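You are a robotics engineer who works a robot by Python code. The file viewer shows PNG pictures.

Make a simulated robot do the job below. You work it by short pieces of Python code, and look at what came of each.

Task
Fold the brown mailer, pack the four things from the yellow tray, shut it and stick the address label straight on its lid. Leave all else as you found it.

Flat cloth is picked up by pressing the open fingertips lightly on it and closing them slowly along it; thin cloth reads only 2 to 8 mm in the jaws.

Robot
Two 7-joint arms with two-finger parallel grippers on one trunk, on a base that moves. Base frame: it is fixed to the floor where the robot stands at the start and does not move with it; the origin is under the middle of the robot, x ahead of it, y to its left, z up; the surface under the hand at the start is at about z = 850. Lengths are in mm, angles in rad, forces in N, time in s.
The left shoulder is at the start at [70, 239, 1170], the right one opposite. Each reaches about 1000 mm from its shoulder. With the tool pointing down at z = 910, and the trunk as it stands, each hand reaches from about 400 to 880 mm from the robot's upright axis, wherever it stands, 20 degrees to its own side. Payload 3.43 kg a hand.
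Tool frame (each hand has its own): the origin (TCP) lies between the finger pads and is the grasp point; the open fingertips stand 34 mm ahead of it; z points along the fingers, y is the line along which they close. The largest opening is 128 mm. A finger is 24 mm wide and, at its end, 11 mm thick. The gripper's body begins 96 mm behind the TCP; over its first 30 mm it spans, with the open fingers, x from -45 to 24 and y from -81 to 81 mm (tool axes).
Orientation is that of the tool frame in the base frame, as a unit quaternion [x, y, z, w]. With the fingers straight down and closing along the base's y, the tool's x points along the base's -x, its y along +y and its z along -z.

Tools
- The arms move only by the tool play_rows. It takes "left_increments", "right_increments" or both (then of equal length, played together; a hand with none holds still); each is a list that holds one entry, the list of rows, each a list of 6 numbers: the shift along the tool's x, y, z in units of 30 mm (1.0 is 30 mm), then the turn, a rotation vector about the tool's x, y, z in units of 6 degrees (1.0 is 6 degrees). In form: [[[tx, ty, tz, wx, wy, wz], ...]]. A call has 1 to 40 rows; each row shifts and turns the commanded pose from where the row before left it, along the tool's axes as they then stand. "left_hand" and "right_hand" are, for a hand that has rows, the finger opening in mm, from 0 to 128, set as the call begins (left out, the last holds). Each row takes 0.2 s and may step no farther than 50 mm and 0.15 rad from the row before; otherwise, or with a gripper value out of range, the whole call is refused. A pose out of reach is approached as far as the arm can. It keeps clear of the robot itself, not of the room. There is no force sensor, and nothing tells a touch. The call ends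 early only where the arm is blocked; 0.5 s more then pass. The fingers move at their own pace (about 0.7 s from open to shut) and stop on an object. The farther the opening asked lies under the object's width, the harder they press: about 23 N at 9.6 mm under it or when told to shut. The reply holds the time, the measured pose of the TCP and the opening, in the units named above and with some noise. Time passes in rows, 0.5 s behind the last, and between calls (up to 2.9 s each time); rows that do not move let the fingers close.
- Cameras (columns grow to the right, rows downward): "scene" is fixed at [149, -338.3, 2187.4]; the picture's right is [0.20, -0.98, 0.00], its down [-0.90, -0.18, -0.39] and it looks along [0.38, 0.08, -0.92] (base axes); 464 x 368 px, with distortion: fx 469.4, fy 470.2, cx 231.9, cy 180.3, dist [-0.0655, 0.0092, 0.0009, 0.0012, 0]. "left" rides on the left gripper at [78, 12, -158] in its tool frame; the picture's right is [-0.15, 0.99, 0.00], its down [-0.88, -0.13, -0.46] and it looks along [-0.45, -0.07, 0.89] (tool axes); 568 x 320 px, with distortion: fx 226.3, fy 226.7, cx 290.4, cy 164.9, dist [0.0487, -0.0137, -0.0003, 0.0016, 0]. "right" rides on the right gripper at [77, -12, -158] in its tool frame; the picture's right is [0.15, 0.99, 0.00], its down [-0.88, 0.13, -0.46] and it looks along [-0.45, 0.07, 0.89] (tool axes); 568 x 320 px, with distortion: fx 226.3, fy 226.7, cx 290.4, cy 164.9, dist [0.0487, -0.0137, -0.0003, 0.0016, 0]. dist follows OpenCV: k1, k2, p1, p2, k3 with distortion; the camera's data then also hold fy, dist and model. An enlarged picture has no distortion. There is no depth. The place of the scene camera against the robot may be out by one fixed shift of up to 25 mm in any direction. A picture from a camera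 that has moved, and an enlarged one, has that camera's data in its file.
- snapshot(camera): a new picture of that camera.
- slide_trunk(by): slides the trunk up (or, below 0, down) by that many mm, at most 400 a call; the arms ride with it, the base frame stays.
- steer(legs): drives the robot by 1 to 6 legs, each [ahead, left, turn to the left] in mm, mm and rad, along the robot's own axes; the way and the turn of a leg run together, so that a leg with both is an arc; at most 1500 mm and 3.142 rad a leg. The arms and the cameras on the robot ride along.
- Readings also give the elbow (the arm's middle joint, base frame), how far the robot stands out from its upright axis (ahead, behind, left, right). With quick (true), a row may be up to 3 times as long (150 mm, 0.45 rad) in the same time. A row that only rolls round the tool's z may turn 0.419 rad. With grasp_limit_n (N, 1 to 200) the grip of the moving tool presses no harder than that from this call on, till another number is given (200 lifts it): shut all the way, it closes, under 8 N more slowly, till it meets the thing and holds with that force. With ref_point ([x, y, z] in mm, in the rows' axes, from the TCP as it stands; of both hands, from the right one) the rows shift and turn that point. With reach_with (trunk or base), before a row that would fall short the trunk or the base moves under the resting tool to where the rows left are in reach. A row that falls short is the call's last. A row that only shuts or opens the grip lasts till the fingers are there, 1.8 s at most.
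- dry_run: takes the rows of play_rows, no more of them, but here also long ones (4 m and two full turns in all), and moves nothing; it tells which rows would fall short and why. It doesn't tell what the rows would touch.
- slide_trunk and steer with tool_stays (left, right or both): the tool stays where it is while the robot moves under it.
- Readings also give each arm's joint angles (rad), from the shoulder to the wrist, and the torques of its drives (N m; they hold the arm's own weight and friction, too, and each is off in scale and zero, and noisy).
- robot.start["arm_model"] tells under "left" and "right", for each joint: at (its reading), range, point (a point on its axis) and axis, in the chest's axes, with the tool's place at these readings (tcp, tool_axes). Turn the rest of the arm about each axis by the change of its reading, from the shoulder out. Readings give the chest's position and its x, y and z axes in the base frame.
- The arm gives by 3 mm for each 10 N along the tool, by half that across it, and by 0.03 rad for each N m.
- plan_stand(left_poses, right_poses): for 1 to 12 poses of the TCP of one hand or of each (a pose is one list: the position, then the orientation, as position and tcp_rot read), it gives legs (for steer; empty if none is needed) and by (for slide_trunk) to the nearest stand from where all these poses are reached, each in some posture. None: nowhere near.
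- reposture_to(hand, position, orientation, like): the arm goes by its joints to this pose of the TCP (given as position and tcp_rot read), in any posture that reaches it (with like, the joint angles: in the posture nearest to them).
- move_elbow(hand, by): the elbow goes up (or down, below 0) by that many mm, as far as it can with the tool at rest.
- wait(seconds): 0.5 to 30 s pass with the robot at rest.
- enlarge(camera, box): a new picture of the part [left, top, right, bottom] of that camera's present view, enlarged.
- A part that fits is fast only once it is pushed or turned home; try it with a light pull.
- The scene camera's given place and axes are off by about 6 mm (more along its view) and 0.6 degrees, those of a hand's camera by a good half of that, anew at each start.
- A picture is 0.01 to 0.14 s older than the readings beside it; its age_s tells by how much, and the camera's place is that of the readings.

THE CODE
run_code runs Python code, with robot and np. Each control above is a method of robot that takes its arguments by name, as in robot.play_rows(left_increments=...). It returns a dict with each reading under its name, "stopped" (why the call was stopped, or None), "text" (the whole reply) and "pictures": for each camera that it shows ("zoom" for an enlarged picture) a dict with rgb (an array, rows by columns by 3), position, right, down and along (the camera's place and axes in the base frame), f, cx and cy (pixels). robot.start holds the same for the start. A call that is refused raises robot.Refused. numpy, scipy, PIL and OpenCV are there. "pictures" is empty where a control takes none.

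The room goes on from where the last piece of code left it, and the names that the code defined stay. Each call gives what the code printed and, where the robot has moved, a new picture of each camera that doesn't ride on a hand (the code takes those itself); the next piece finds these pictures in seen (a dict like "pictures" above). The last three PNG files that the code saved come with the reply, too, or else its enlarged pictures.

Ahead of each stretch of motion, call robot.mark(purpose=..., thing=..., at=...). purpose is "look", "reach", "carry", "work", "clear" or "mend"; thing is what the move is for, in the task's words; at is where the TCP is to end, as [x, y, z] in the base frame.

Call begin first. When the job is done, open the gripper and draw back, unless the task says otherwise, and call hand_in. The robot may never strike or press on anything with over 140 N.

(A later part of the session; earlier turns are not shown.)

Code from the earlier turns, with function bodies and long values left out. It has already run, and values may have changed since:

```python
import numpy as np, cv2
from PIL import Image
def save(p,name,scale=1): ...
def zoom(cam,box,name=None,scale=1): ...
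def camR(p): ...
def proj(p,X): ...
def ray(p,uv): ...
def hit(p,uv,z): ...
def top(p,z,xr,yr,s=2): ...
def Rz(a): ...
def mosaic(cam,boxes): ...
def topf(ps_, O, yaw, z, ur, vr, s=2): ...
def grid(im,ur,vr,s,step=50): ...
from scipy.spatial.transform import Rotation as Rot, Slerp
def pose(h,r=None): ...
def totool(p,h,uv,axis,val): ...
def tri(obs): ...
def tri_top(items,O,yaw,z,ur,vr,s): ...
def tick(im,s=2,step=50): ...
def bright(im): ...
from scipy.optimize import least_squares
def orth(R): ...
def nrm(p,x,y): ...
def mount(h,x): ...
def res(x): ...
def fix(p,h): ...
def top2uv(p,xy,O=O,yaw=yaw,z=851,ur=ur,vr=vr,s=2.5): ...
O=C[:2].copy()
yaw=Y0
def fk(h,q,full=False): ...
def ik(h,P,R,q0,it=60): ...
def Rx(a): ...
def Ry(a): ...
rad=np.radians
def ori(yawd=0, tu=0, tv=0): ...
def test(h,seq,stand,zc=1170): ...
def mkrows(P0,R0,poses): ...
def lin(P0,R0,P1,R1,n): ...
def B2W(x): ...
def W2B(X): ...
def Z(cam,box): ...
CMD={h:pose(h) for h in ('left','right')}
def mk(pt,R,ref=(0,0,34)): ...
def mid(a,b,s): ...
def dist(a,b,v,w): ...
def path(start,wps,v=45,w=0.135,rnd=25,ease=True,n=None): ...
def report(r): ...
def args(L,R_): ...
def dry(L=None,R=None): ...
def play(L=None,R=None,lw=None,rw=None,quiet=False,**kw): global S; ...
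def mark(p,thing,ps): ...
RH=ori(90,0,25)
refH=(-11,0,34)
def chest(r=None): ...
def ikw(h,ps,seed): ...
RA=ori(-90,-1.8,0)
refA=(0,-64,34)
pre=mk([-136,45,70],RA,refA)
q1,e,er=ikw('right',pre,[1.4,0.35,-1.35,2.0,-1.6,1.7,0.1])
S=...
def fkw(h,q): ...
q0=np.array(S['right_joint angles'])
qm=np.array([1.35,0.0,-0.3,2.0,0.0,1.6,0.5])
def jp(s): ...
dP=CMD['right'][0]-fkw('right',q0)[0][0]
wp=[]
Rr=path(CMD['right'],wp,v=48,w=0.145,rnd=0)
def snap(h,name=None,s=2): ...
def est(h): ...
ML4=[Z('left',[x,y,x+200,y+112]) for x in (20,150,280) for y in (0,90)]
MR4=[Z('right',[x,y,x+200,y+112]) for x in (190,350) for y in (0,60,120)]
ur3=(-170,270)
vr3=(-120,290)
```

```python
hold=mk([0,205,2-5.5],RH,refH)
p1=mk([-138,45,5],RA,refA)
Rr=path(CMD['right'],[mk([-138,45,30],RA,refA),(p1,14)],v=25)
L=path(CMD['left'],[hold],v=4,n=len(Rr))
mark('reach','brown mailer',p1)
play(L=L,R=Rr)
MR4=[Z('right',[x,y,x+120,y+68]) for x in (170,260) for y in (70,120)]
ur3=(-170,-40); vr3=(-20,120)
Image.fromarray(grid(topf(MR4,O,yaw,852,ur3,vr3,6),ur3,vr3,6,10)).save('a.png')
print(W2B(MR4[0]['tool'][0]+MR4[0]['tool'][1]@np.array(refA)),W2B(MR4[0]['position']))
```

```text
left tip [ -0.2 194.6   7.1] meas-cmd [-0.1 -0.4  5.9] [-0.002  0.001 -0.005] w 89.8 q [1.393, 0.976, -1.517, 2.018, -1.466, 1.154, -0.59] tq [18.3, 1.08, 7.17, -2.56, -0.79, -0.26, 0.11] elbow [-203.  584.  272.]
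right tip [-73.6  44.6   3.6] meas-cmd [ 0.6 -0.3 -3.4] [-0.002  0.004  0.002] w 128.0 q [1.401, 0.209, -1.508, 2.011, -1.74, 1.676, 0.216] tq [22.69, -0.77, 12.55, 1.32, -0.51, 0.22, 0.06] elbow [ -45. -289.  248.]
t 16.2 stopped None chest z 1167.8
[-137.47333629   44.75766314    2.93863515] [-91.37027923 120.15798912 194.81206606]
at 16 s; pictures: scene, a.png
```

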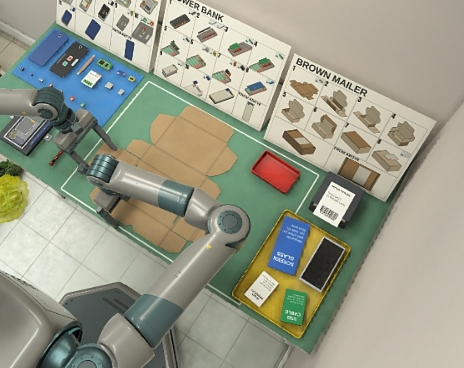

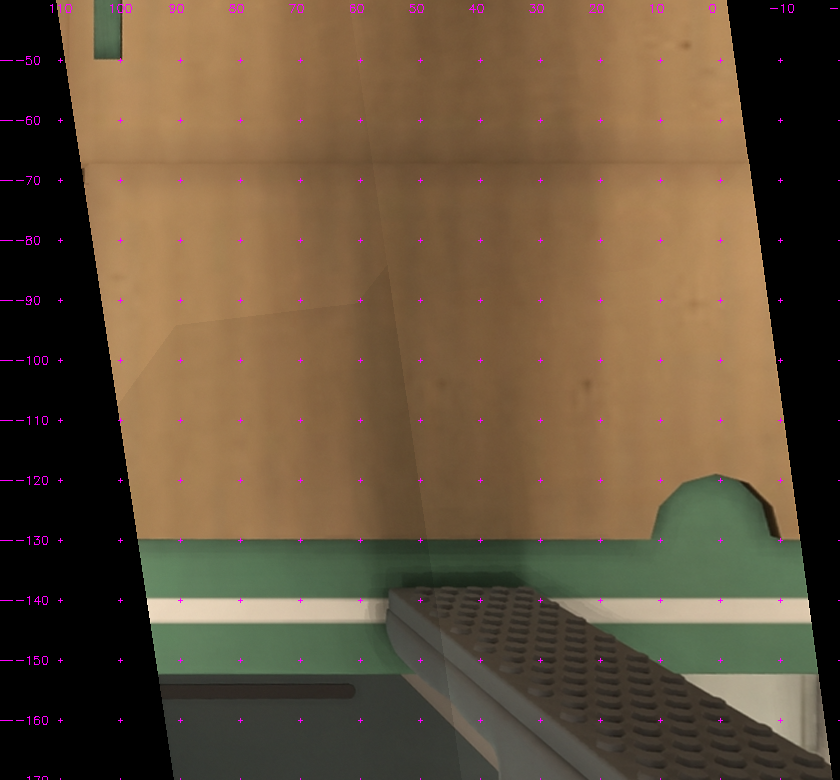

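```python
def settle(t=0.5):
    global S
    S=robot.wait(seconds=t); report(S)
settle()
for h in ('left','right'):
    t_=snap(h)['tool']; print(h,(Rz(-yaw)@(t_[0]-CMD[h][0])).round(1),(Rz(-yaw)@Rot.from_matrix(t_[1]@CMD[h][1].T).as_rotvec()).round(4))
```

```text
left tip [ -0.2 194.6   7.1] meas-cmd [-0.1 -0.4  5.9] [-0.002  0.001 -0.005] w 89.8 q [1.393, 0.976, -1.517, 2.016, -1.464, 1.155, -0.59] tq [18.93, 1.09, 6.58, -2.01, -0.82, -0.28, 0.14] elbow [-203.  584.  272.]
right tip [-73.6  44.8   3.7] meas-cmd [ 0.5 -0.2 -3.3] [-0.     0.003  0.002] w 128.0 q [1.401, 0.209, -1.506, 2.011, -1.74, 1.676, 0.216] tq [24.2, 0.09, 13.72, 0.94, -0.31, 0.31, -0.01] elbow [ -45. -289.  248.]
t 16.7 stopped None chest z 1167.8
left [-0.2  0.1  7.3] [-0.0031 -0.0005 -0.0018]
right [ 0.6  0.1 -2.1] [-0.0029  0.0021  0.0004]
at 17 s; pictures: scene
```

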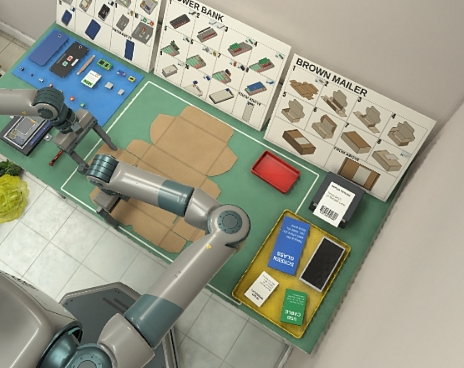

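```python
CMD['right']=est('right')
def arcF(phi,r): return mk([-67-r*np.cos(rad(phi)),45,-1+r*np.sin(rad(phi))],RA,refA)
Rr=[mk([-134.5,45,1.5],RA,refA),mk([-132,45,-1],RA,refA),mk([-129.5,45,-1],RA,refA),arcF(0,61),arcF(1.5,60.7),arcF(5,60.3),arcF(10,60),arcF(16,60),arcF(22,60)]
mark('work','brown mailer',Rr[-1])
play(R=Rr)
snap('right','r.png'); snap('left','l.png');
```

```text
left tip [  1.1 192.4   7.2] meas-cmd [ 1.  -2.5  6. ] [-0.004 -0.001  0.003] w 89.8 q [1.393, 0.976, -1.517, 2.016, -1.468, 1.152, -0.586] tq [17.92, 2.73, 6.09, -1.46, -0.44, 0.3, -0.04] elbow [-201.  581.  274.]
right tip [-58.6  42.7  22.5] meas-cmd [ 0.  -2.3 -1. ] [ 0.    -0.    -0.005] w 128.0 q [1.431, 0.218, -1.48, 1.979, -1.707, 1.684, 0.182] tq [23.43, 0.64, 13.27, 1.2, -0.3, 0.38, 0.03] elbow [ -41. -296.  261.]
t 18.8 stopped None chest z 1167.8
at 19 s; pictures: scene, r.png, l.png
```

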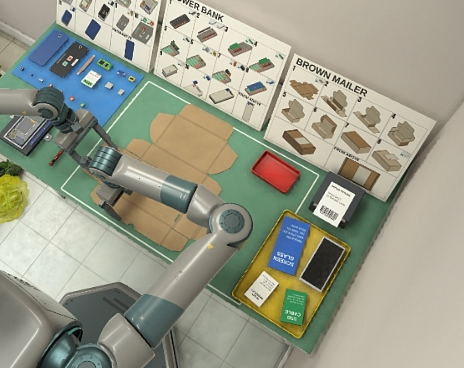

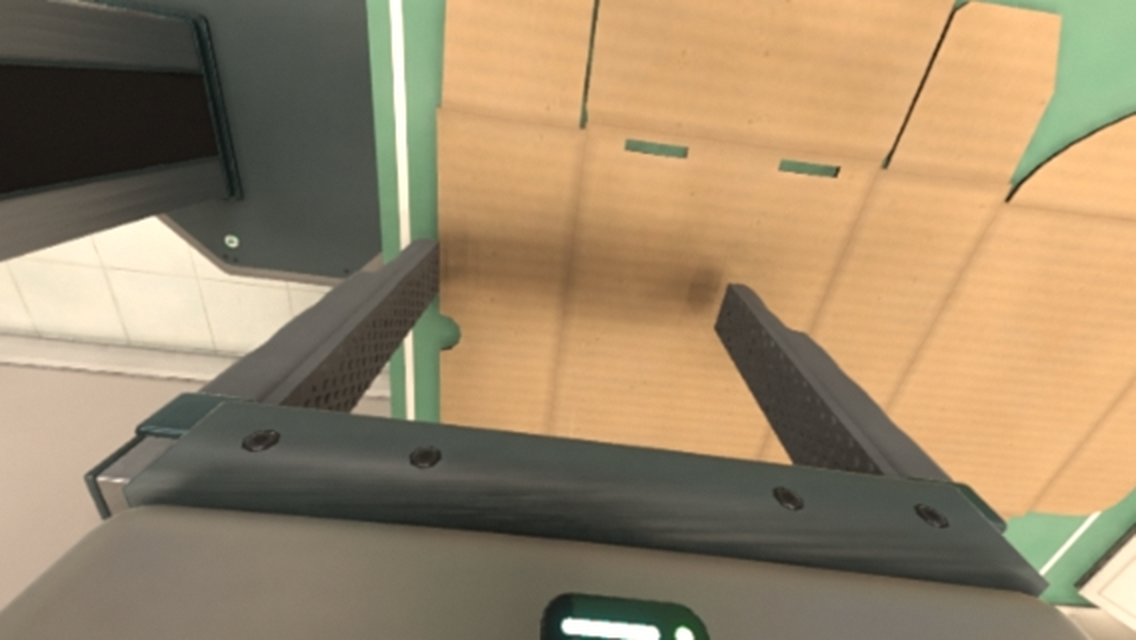

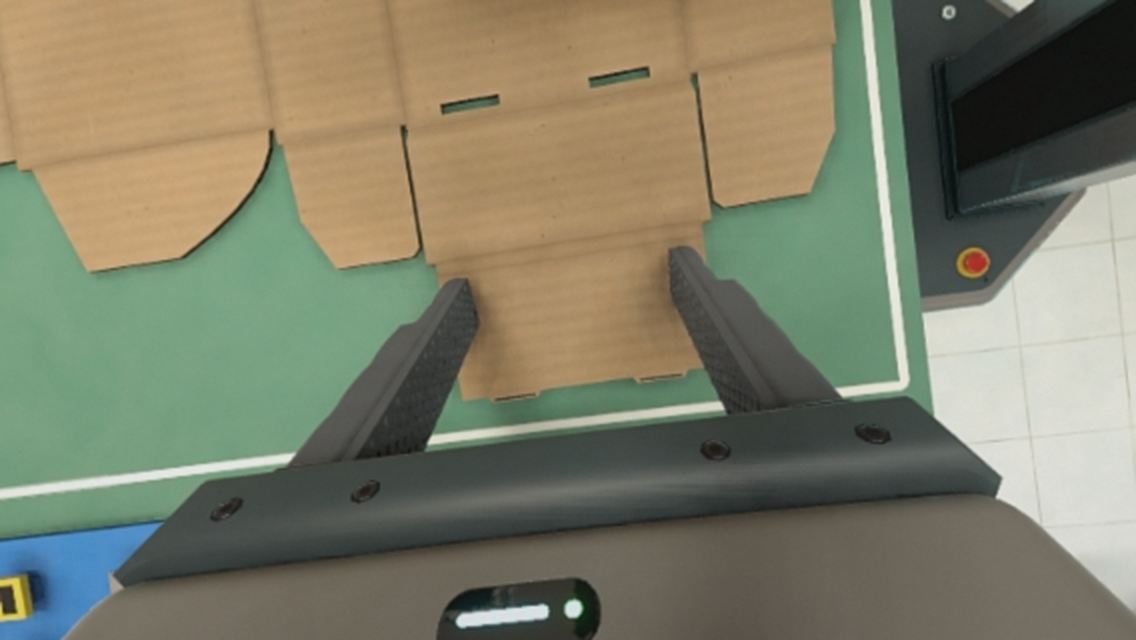

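```python
MR5=[Z('right',[x,y,x+120,y+68]) for x in (170,260) for y in (20,70,120,160)]
ML5=[Z('left',[x,y,x+200,y+112]) for x in (20,150,280) for y in (0,90)]
ur3=(-170,-40); vr3=(-40,150)
a=grid(topf(MR5,O,yaw,852,ur3,vr3,6),ur3,vr3,6,10)
Image.fromarray(a).save('a.png')
ur4=(-170,270); vr4=(60,290)
Image.fromarray(np.hstack([grid(topf(M,O,yaw,852,ur4,vr4,2.5),ur4,vr4,2.5) for M in (ML4,ML5)])).save('b.png')
print(W2B(MR5[0]['tool'][0]+MR5[0]['tool'][1]@np.array(refA)),W2B(MR5[0]['position']))
print(S['text'])
```

```text
[-121.04998706   42.46188922   22.57019818] [-75.16595085 116.82802029 214.89920869]
time_s: 18.8
left_position: [695.9, 197.6, 888.5]
left_tcp_rot: [-0.552, 0.805, -0.124, -0.18]
left_width: 89.8
left_joint angles: [1.393, 0.976, -1.517, 2.016, -1.468, 1.152, -0.586]
left_joint torques: [17.92, 2.73, 6.09, -1.46, -0.44, 0.3, -0.04]
left_elbow: [643.3, 620.0, 1124.0]
right_position: [579.7, 66.7, 907.0]
right_tcp_rot: [0.827, 0.562, 0.009, 0.013]
right_width: 128.0
right_joint angles: [1.431, 0.218, -1.48, 1.979, -1.707, 1.684, 0.182]
right_joint torques: [23.43, 0.64, 13.27, 1.2, -0.3, 0.38, 0.03]
right_elbow: [473.6, -255.7, 1111.1]
right joints allow a turn about the tool's z of: [2.793, -3.142]
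trunk travel left (down, up): [-648.0, 292.0]
robot x, y, heading: [121.8, 205.1, -0.372]
stands out: [600.0, 299.0, 650.0, 364.0]
chest position: [128.6, 202.3, 1167.8]
chest axes: [[0.9323, -0.3617, -0.0034], [0.3617, 0.9323, -0.0011], [0.0035, -0.0002, 1.0]]
at 19 s; pictures: a.png, b.png
```

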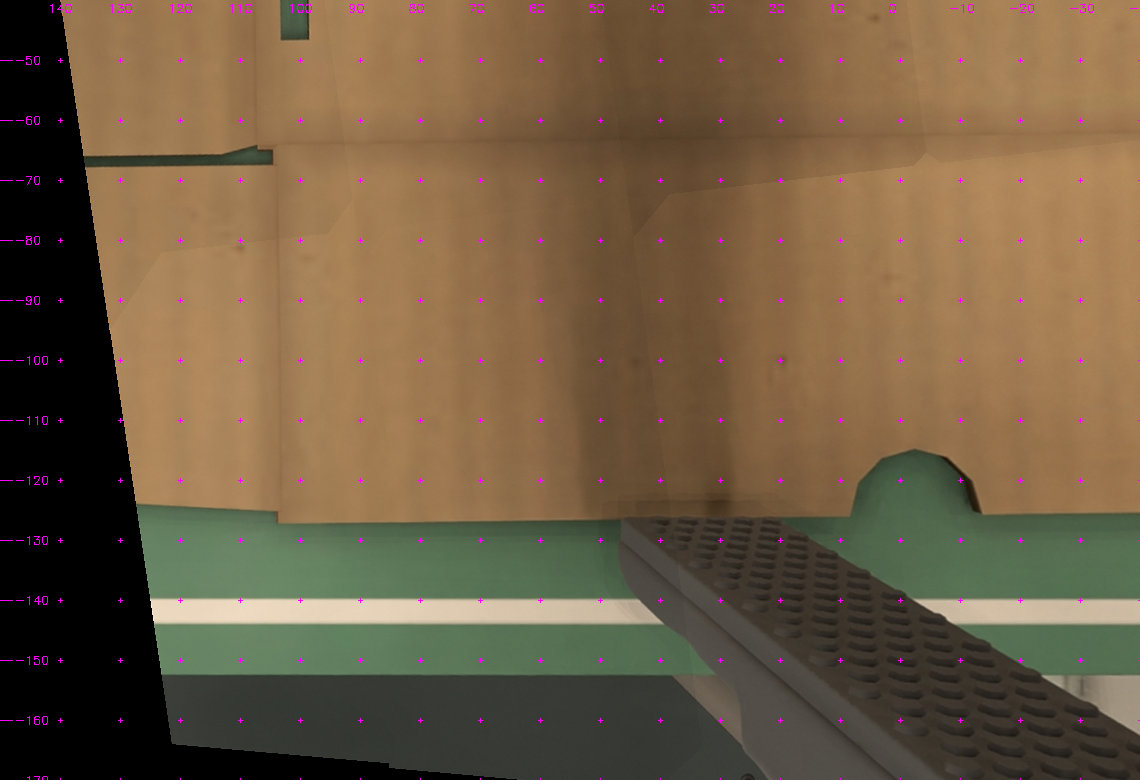

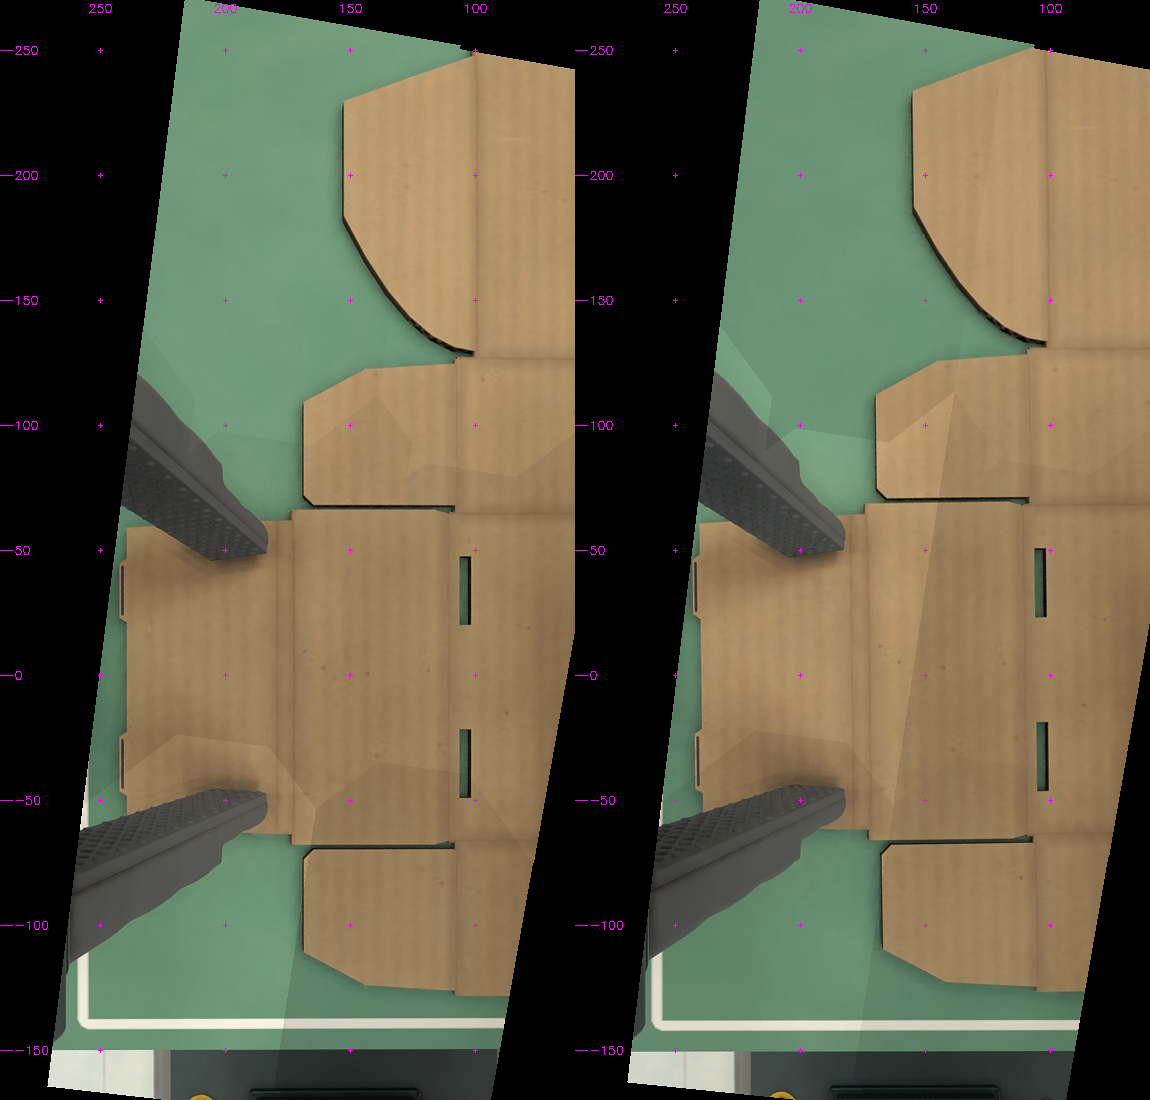

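```python
RH=ori(90,0,35); hold=mk([0,205,2-10],RH,refH)
uh=-65.3
def arcF(phi,r,tau,v=78,z0=-2): return mk([uh-r*np.cos(rad(phi)),v,z0+r*np.sin(rad(phi))],ori(-90,-tau,0),refA)
Rr=path(CMD['right'],[arcF(8,71,1.8),(arcF(0,67,1.8),6)],v=20,rnd=6)
L=path(CMD['left'],[hold],v=4,w=0.06)
Rr+= [arcF(0,64,1.8),arcF(0,61.3,1.8),arcF(1.5,60.5,2),arcF(6,59.6,7),arcF(11,58.5,14.5),arcF(16,57.5,22),arcF(21,56.5,29.5),arcF(25,55.5,35)]
print(len(Rr))
if dry(L=L,R=Rr):
    mark('work','brown mailer',Rr[-1]); play(L=L,R=Rr)
    snap('right','r.png'); snap('left','l.png');
```

```text
13
dry: every row is in reach
left tip [  4.4 195.3   8.2] meas-cmd [ 4.1 -0.3  9.6] [-0.014 -0.004  0.009] w 89.2 q [1.302, 1.045, -1.456, 1.97, -1.326, 1.03, -0.768] tq [10.47, 3.57, 0.33, 0.11, -1.15, 2.32, -0.28] elbow [-228.  602.  255.]
right tip [-65.6  75.4  56.4] meas-cmd [-1.9 -2.6 -1.4] [-0.005  0.017  0.007] w 128.0 q [1.684, -0.003, -1.763, 2.253, -2.061, 1.735, 0.686] tq [24.04, 3.91, 14.4, -4.16, -3.62, 2.17, 0.26] elbow [ -38. -201.  356.]
t 21.8 stopped None chest z 1165.1
at 22 s; pictures: scene, r.png, l.png
```

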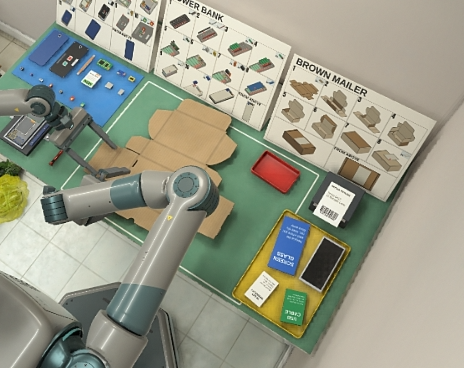

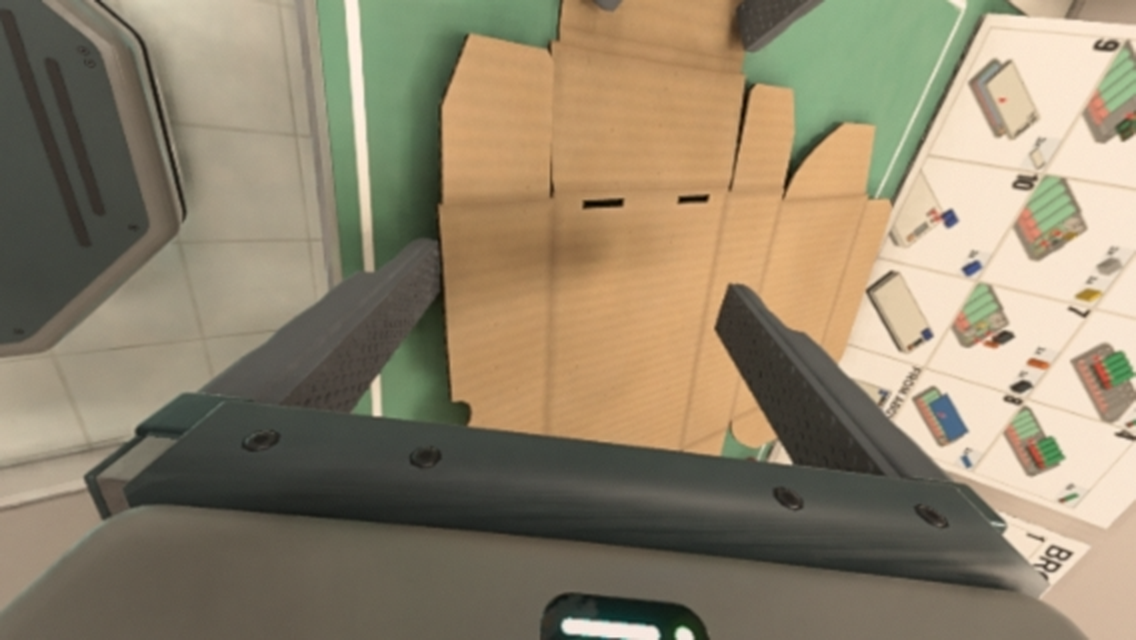

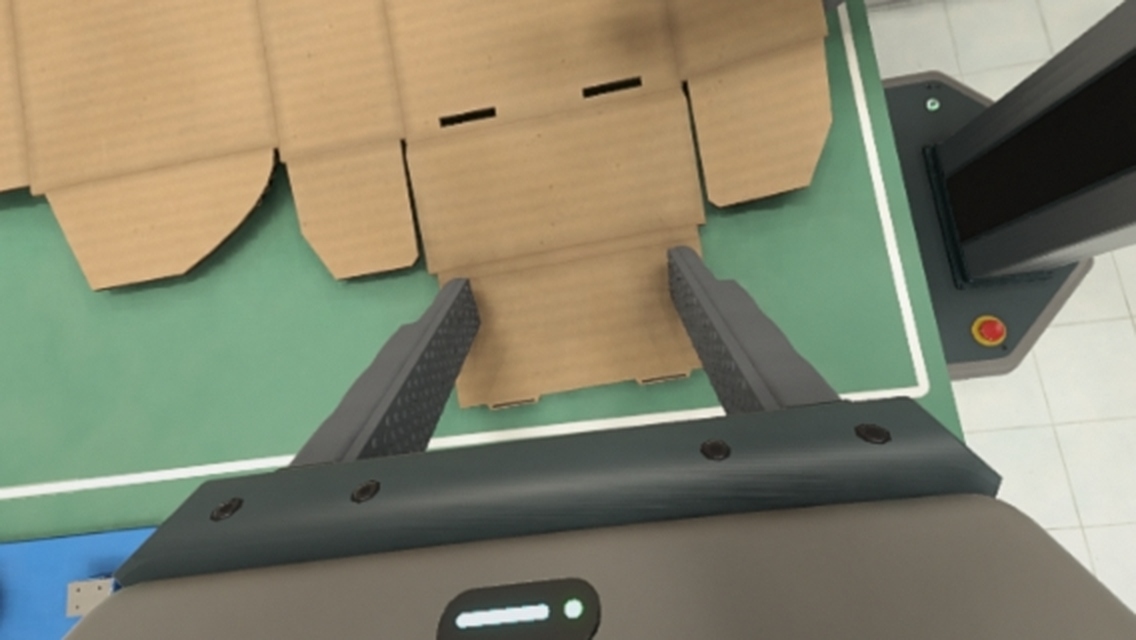

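```python
zoom('scene',[80,85,260,260],'a.png',3)
zoom('right',[180,60,360,220],'b.png',2.5)
zoom('left',[280,0,460,130],'c.png',2.5);
```

```text
at 22 s; pictures: a.png, b.png, c.png
```

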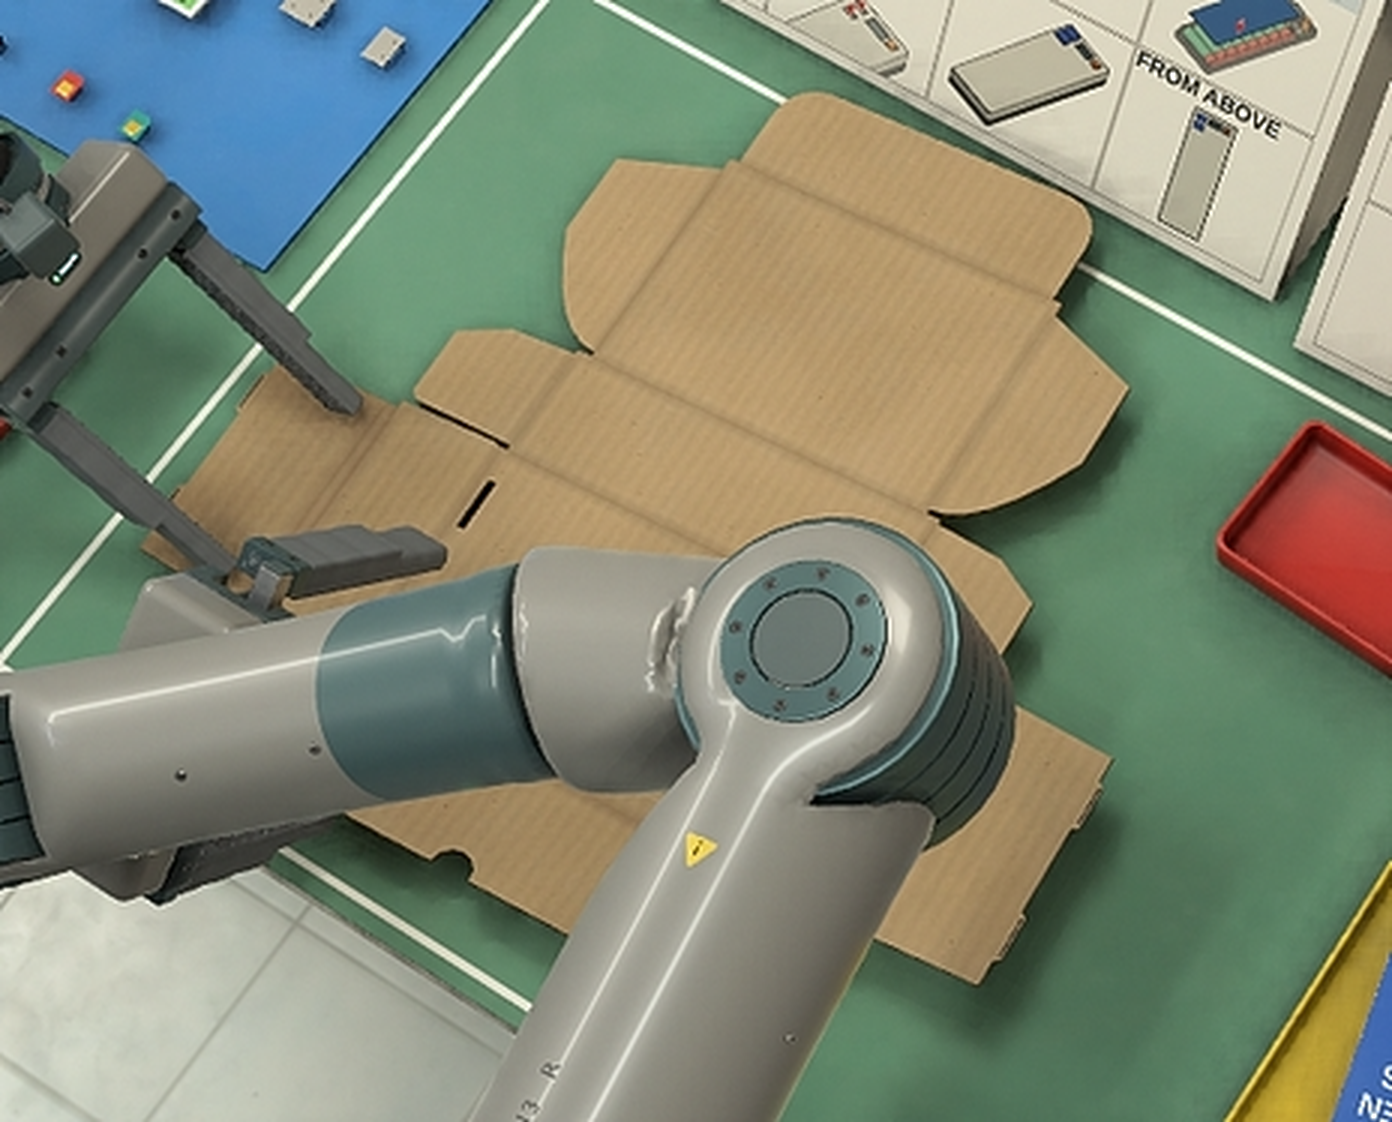

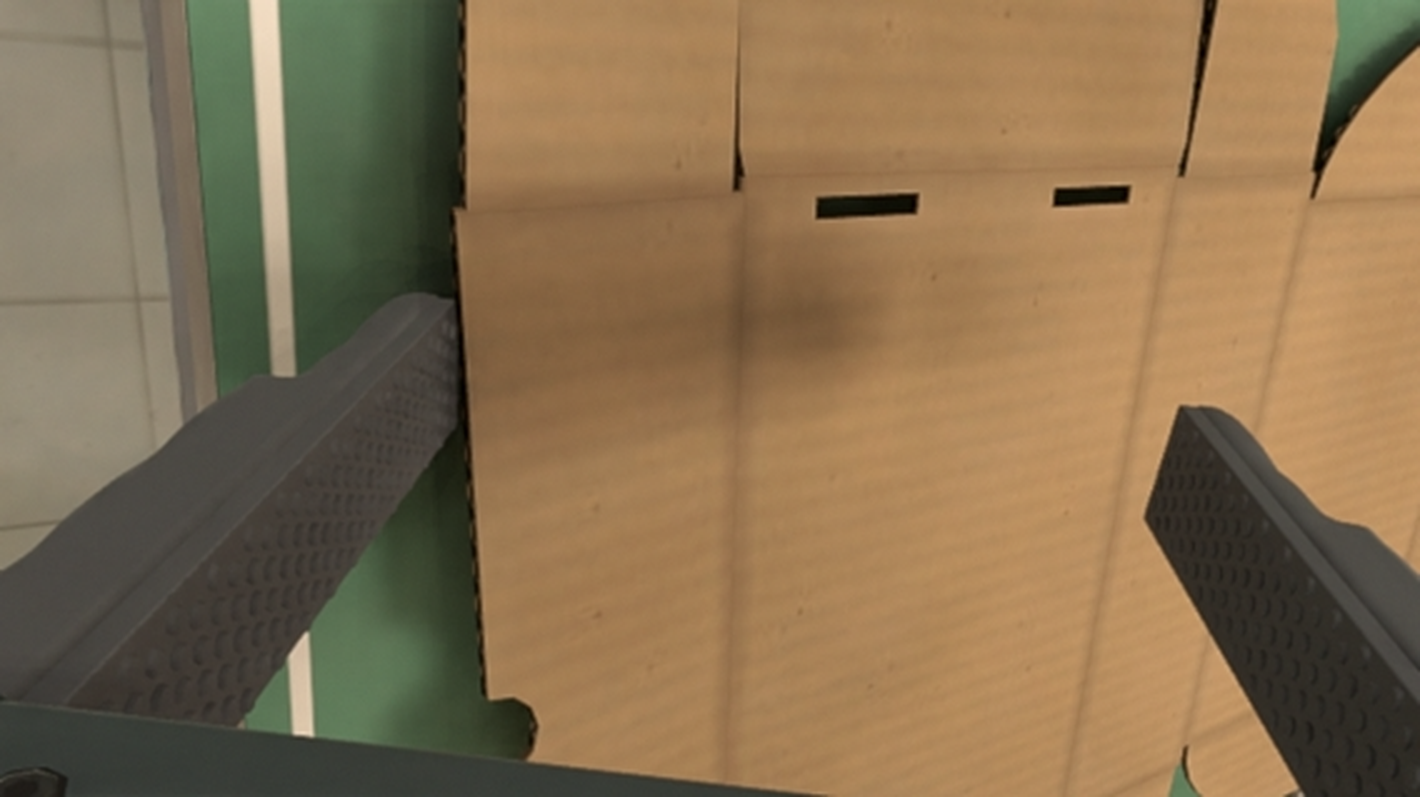

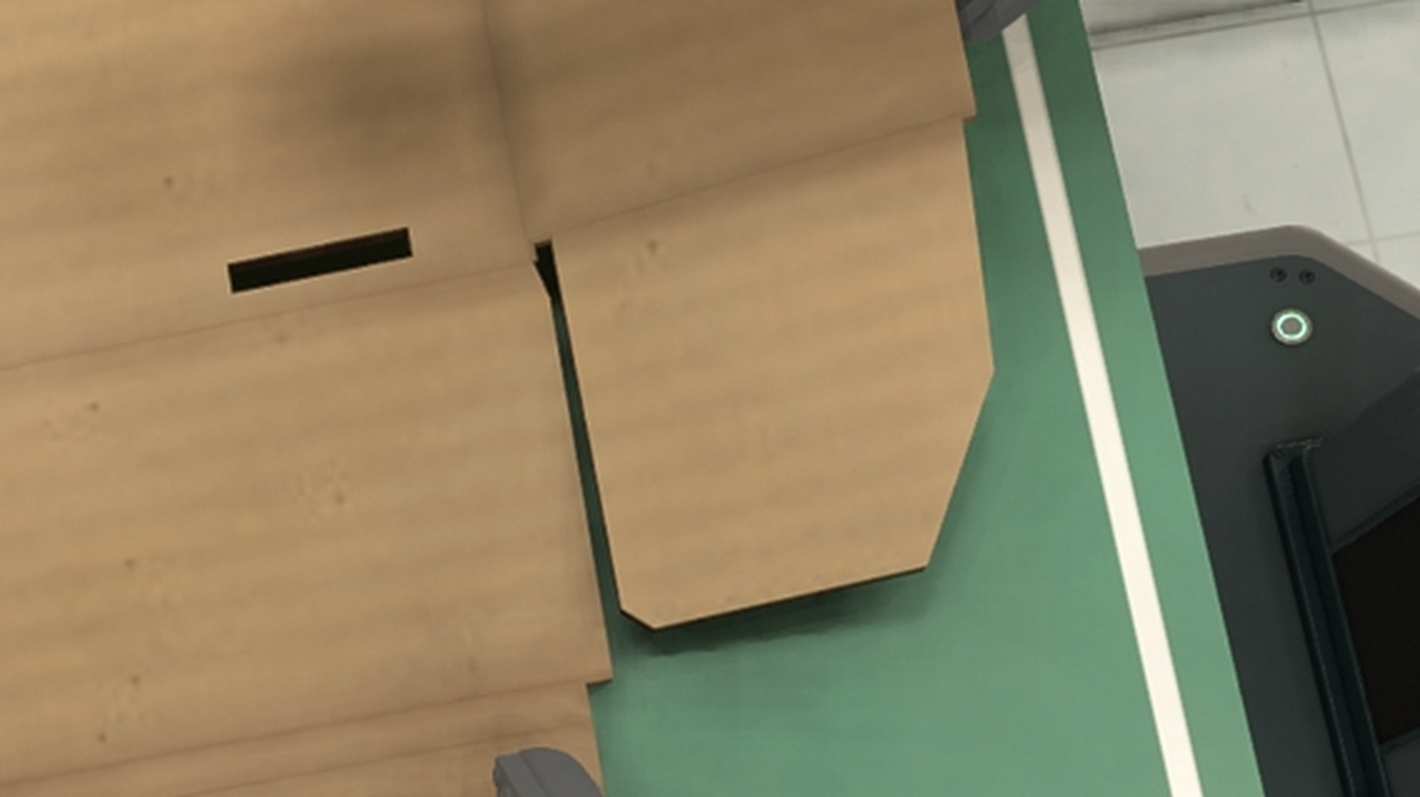

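```python
# panels: name:(parent, hinge point, hinge axis (positive = folds up), outline in flat coords)
PAN={'floor':(None,None,None,[(-66,-107.7),(66,-107.7),(66,107.7),(-66,107.7)]),
 'front':('floor',(-66,0),(0,1,0),[(-66,104.7),(-128.5,104.7),(-128.5,10),(-118,0),(-128.5,-10),(-128.5,-104.7),(-66,-104.7)]),
 'back':('floor',(66,0),(0,-1,0),[(66,104.7),(128.7,104.7),(128.7,-104.7),(66,-104.7)]),
 'lid':('back',(128.7,0),(0,-1,0),[(128.7,96.7),(258,96.7),(258,-96.7),(128.7,-96.7)]),
 'tuck':('lid',(258,0),(0,-1,0),[(258,92),(293,92),(304,89),(311.5,81.5),(314.5,70),(314.5,-70),(311.5,-81.5),(304,-89),(293,-92),(258,-92)])}
for s,n in ((1,'L'),(-1,'R')):
    PAN['earF'+n]=('front',(0,104.7*s),(s,0,0),[(-69.2,104.7*s),(-69.2,162.3*s),(-73.3,166.3*s),(-110.7,166.3*s),(-124.5,141.7*s),(-126.6,104.7*s)])
    PAN['earB'+n]=('back',(0,104.7*s),(s,0,0),[(69.2,104.7*s),(69.2,162.3*s),(73.3,166.3*s),(110.7,166.3*s),(124.5,141.7*s),(126.6,104.7*s)])
    PAN['out'+n]=('floor',(0,107.7*s),(s,0,0),[(-66,107.7*s),(-67.4,114*s),(-67.4,170.7*s),(67.4,170.7*s),(67.4,114*s),(66,107.7*s)])
    PAN['strip'+n]=('out'+n,(0,170.7*s),(s,0,0),[(-63.3,170.7*s),(-63.3,177*s),(63.3,177*s),(63.3,170.7*s)])
    PAN['in'+n]=('strip'+n,(0,177*s),(s,0,0),[(-63.3,177*s),(-60.3,237.7*s),(-47.5,237.7*s),(-46,240.6*s),(-24,240.6*s),(-22.5,237.7*s),(22.5,237.7*s),(24,240.6*s),(46,240.6*s),(47.5,237.7*s),(60.3,237.7*s),(63.3,177*s)])
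    PAN['flap'+n]=('lid',(0,96.7*s),(s,0,0),[(131,96.7*s),(133,105*s),(137,113*s),(145,123*s),(155,131*s),(170,141*s),(186,150.3*s),(232,150.3*s),(250.5,96.7*s)])
ST=dict(u=0.,v=0.,z=2.3,yaw=0.,roll=0.,pitch=0.,**{k:0. for k in PAN if k!='floor'})
def tf(name,st):
    par,hp,ax,_=PAN[name]
    if par is None: return Rz(rad(st['yaw']))@Rx(rad(st['roll']))@Ry(rad(st['pitch'])),np.array([st['u'],st['v'],st['z']])
    R,t=tf(par,st); Ri=Rot.from_rotvec(np.array(ax,float)*rad(st[name])).as_matrix(); p=np.array([*hp,0.])
    return R@Ri,R@(p-Ri@p)+t
def bp(name,uv,st=None,dz=0):
    R,t=tf(name,st or ST); return R@np.array([uv[0],uv[1],dz])+t
SLOTS=[[(a*21.1,b*99),(a*48.7,b*99),(a*48.7,b*103.6),(a*21.1,b*103.6)] for a in (1,-1) for b in (1,-1)]
def overlay(p,st=None,s=1,only=None,col=(255,0,0)):
    st=st or ST; im=cv2.resize(p['rgb'],None,fx=s,fy=s,interpolation=cv2.INTER_CUBIC)
    for name,ol in [(k,v[3]) for k,v in PAN.items()]+[('floor',x) for x in SLOTS]:
        if only and name not in only: continue
        X=np.array([B2W(bp(name,q,st)) for q in ol]); X=np.vstack([np.linspace(X[i],X[(i+1)%len(X)],6) for i in range(len(X))])
        c=(X-p['position'])@camR(p).T; ok=(c[:,2]>20)&(np.hypot(c[:,0],c[:,1])<1.9*c[:,2])
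        uv=(proj(p,X)+0.5)*s-0.5
        for i in range(len(X)-1):
            if ok[i] and ok[i+1]: cv2.line(im,tuple((uv[i]*8).astype(int)),tuple((uv[i+1]*8).astype(int)),col,1,cv2.LINE_AA,3)
    return im
def fit(obs,free,st=None,prior=None):
    """obs: (picture, scale, panel, flat uv, pixel)"""
    st=dict(st or ST)
    def f(x):
        s_=dict(st,**dict(zip(free,x))); out=[]
        for p,sc,name,uv,px in obs:
            X=B2W(bp(name,uv,s_)); d=np.linalg.norm(X-p['position'])
            out+=list((proj(p,X)[0]-((np.array(px)+0.5)/sc-0.5))*d/p['f'])
        out+=[(x[i]-st[k])*(prior or {}).get(k,0.01) for i,k in enumerate(free)]
        return np.array(out)
    so=least_squares(f,[st[k] for k in free]); st.update(zip(free,map(float,so.x)))
    print({k:round(st[k],1) for k in free},'res mm',so.fun[:2*len(obs)].round(1)); return st
pR=snap('right'); pL=snap('left')
obs=[(pR,2,'front',(-128.5,104.7),(440,205)),(pR,2,'earFL',(-110.7,166.3),(469,34)),(pR,2,'earFL',(-124.5,141.7),(442,103)),(pR,2,'front',(-128.5,10),(453,402)),
(pR,2,'floor',(-34.9,101.3),(603,204)),(pR,2,'floor',(34.9,101.3),(693,199)),(pR,2,'flapL',(232,150.3),(874,126)),(pR,2,'flapL',(186,150.3),(843,123)),(pR,2,'earBL',(110.7,166.3),(793,89)),
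(pL,2,'floor',(-34.9,101.3),(612,87)),(pL,2,'floor',(34.9,101.3),(467,117)),(pL,2,'flapL',(232,150.3),(93,289)),(pL,2,'flapL',(186,150.3),(185,273)),(pL,2,'earBL',(110.7,166.3),(338,278)),(pL,2,'earFL',(-110.7,166.3),(809,185)),(pL,2,'earFL',(-124.5,141.7),(832,121)),(pL,2,'front',(-128.5,104.7),(827,36)),(pL,2,'lid',(258,96.7),(31,193)),(pL,2,'inL',(60.3,237.7),(461,407)),(pL,2,'outL',(67.4,170.7),(428,273)),(pL,2,'outL',(-67.4,170.7),(704,222))]
st=fit(obs,['u','v','z','yaw','roll','pitch','front','back','lid','outL','inL'])
Image.fromarray(np.vstack([overlay(pR,st,2),overlay(pL,st,2)])).save('a.png')
```

```text
{'u': 12.6, 'v': 3.8, 'z': 24.6, 'yaw': 2.8, 'roll': -6.4, 'pitch': -0.4, 'front': 9.9, 'back': -1.8, 'lid': 0.9, 'outL': -4.3, 'inL': 9.2} res mm [-0.3 -0.6  0.3 -0.4 -0.3  0.2 -0.1 -1.5  0.  -1.4  0.2 -1.   0.1 -1.7
  0.7 -1.3 -1.8 -0.5 -0.4 -0.4  0.  -0.9  0.9 -0.6 -1.1 -0.7 -0.7 -0.4
 -1.2  0.  -0.2 -0.2 -0.1 -1.5  0.3 -1.2 -0.1 -0.4  0.2 -0.7 -0.1 -0.5]
at 22 s; pictures: a.png
```

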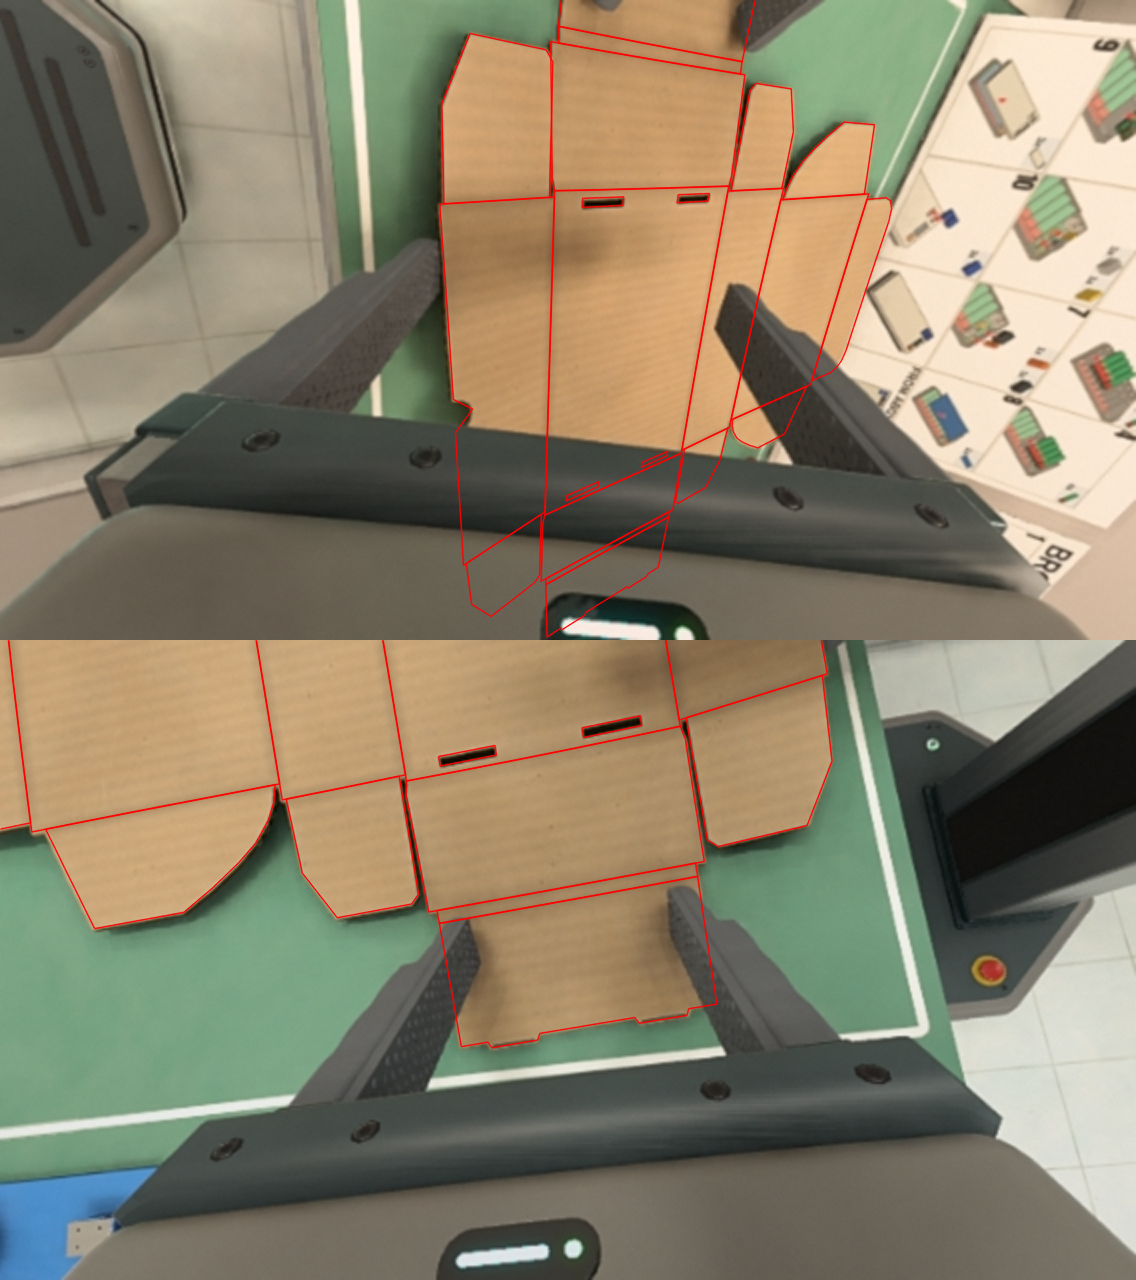

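```python
ST=st
print('hinge',bp('floor',(-66,78)).round(1),'edge',bp('front',(-128.5,78),dz=-2.3).round(1),'A',W2B(pR['tool'][0]+pR['tool'][1]@np.array(refA)).round(1))
uh=-58.
def arcF(phi,r,tau=35,v=78): return mk([uh-r*np.cos(rad(phi)),v,2+r*np.sin(rad(phi))],ori(-90,-tau,0),refA)
Rr=[arcF(22,60),arcF(28,58.5),arcF(36,56.5),arcF(46,53.5),arcF(58,50),arcF(71,48),arcF(84,47),arcF(95,47),arcF(101,47)]
if dry(R=Rr):
    mark('work','brown mailer',Rr[-1]); play(R=Rr)
    pR=snap('right','r.png'); pL=snap('left','l.png');
```

```text
hinge [-57.   78.   15.5] edge [-119.    75.9   23.5] A [-120.    75.9   24.3]
dry: every row is in reach
left tip [  4.3 195.3   8.3] meas-cmd [ 4.  -0.3  9.7] [-0.013 -0.001  0.011] w 88.2 q [1.299, 1.045, -1.457, 1.97, -1.328, 1.026, -0.77] tq [10.28, 3.5, -0.31, 0.6, -0.73, 2.7, -0.18] elbow [-229.  601.  257.]
right tip [ 0.9 75.2 84.4] meas-cmd [-2.3 -2.7 -0.3] [-0.003  0.007  0.003] w 128.0 q [1.73, 0.079, -1.744, 2.124, -2.053, 1.639, 0.496] tq [23.58, 2.16, 13.95, -2.42, -2.45, 1.02, 0.18] elbow [ -38. -235.  380.]
t 24.2 stopped None chest z 1168.0
at 24 s; pictures: scene, r.png, l.png
```

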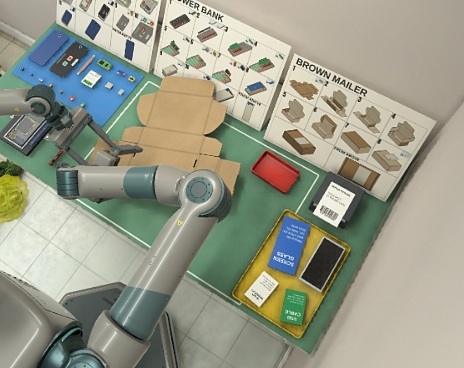

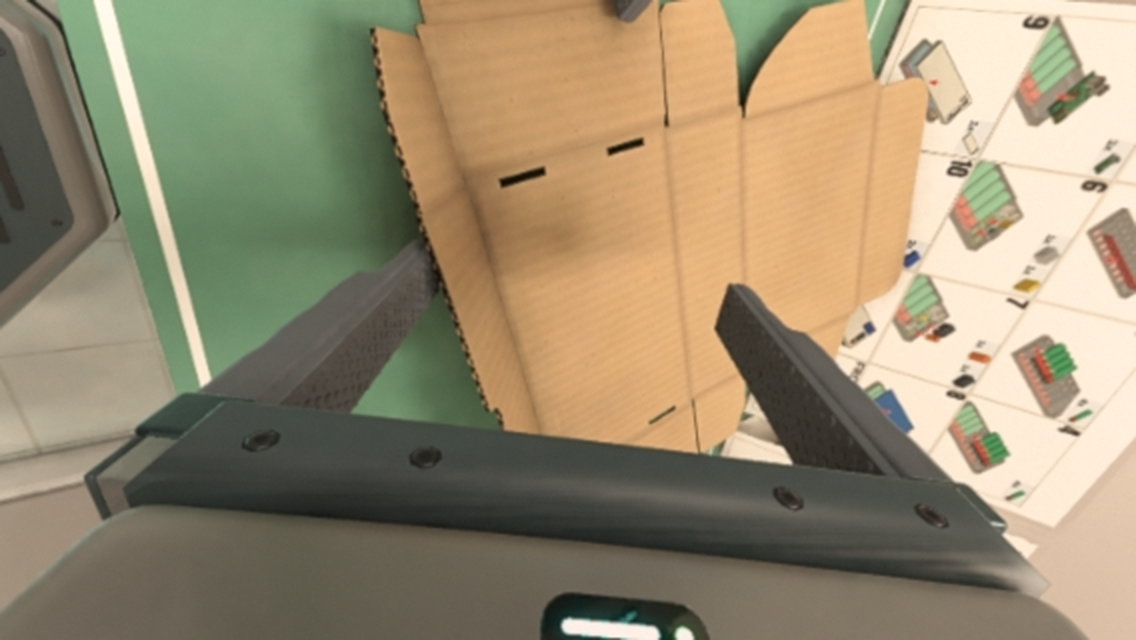

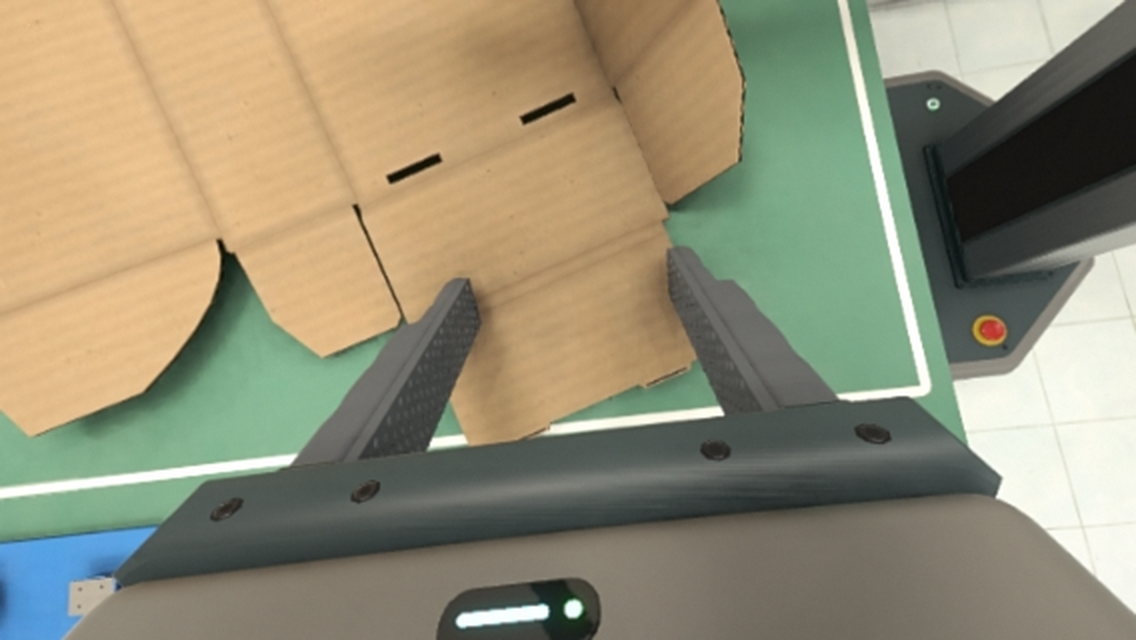

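```python
zoom('scene',[90,50,290,240],'a.png',3)
obs=[(pR,2,'earFL',(-110.7,166.3),(374,28)),(pR,2,'front',(-128.5,10),(490,410)),
(pR,2,'floor',(-34.9,101.3),(523,178)),(pR,2,'floor',(34.9,101.3),(626,146)),(pR,2,'floor',(34.9,-101.3),(662,414)),(pR,2,'flapL',(186,150.3),(811,8)),(pR,2,'back',(128.7,104.7),(742,108)),(pR,2,'lid',(258,96.7),(879,84)),
(pL,2,'floor',(-34.9,101.3),(548,109)),(pL,2,'floor',(34.9,101.3),(414,168)),(pL,2,'flapL',(232,150.3),(32,435)),(pL,2,'flapL',(186,150.3),(146,391)),(pL,2,'earBL',(110.7,166.3),(323,357)),(pL,2,'earFL',(-110.7,166.3),(740,160)),(pL,2,'earFL',(-124.5,141.7),(744,80)),(pL,2,'inL',(-60.3,237.7),(696,359)),(pL,2,'outL',(-67.4,170.7),(668,217))]
st=fit(obs,['u','v','z','yaw','roll','pitch','front','back','lid','outL','inL'],dict(ST,front=50,yaw=14,u=50))
Image.fromarray(np.vstack([overlay(pR,st,2),overlay(pL,st,2)])).save('b.png'); ST=st
for n,q in (('tuck',(314.5,-70)),('tuck',(314.5,70)),('tuck',(304,-89)),('flapL',(232,150.3)),('inR',(60,-237.7)),('inR',(-60,-237.7)),('floor',(-66,78)),('front',(-128.5,78))): print(n,bp(n,q).round(1))
```

```text
{'u': 67.7, 'v': 23.6, 'z': 30.4, 'yaw': 16.3, 'roll': -10.6, 'pitch': -0.3, 'front': 52.7, 'back': 2.9, 'lid': 4.7, 'outL': -0.7, 'inL': -5.8} res mm [ 0.6 -1.5 -1.2  0.2  0.5 -1.9  0.6 -0.5 -0.5 -0.2 -0.1  1.3 -0.9 -0.9
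  0.6 -2.5 -0.5  0.3 -0.4  0.1  1.1 -1.6 -1.9 -0.9 -0.9 -0.8 -0.9  0.7
  0.2 -0.1  3.1 -4.7 -1.1  0.7]
tuck [385.6  50.5  72. ]
tuck [346.9 182.6  46.4]
tuck [380.9  29.4  74.1]
flapL [246.9 233.4  20.6]
inR [ 190.8 -183.7   74.2]
inR [  75.7 -217.5   73.6]
floor [-17.2  78.6  15.7]
front [-56.4  76.6  64.3]
at 24 s; pictures: a.png, b.png
```

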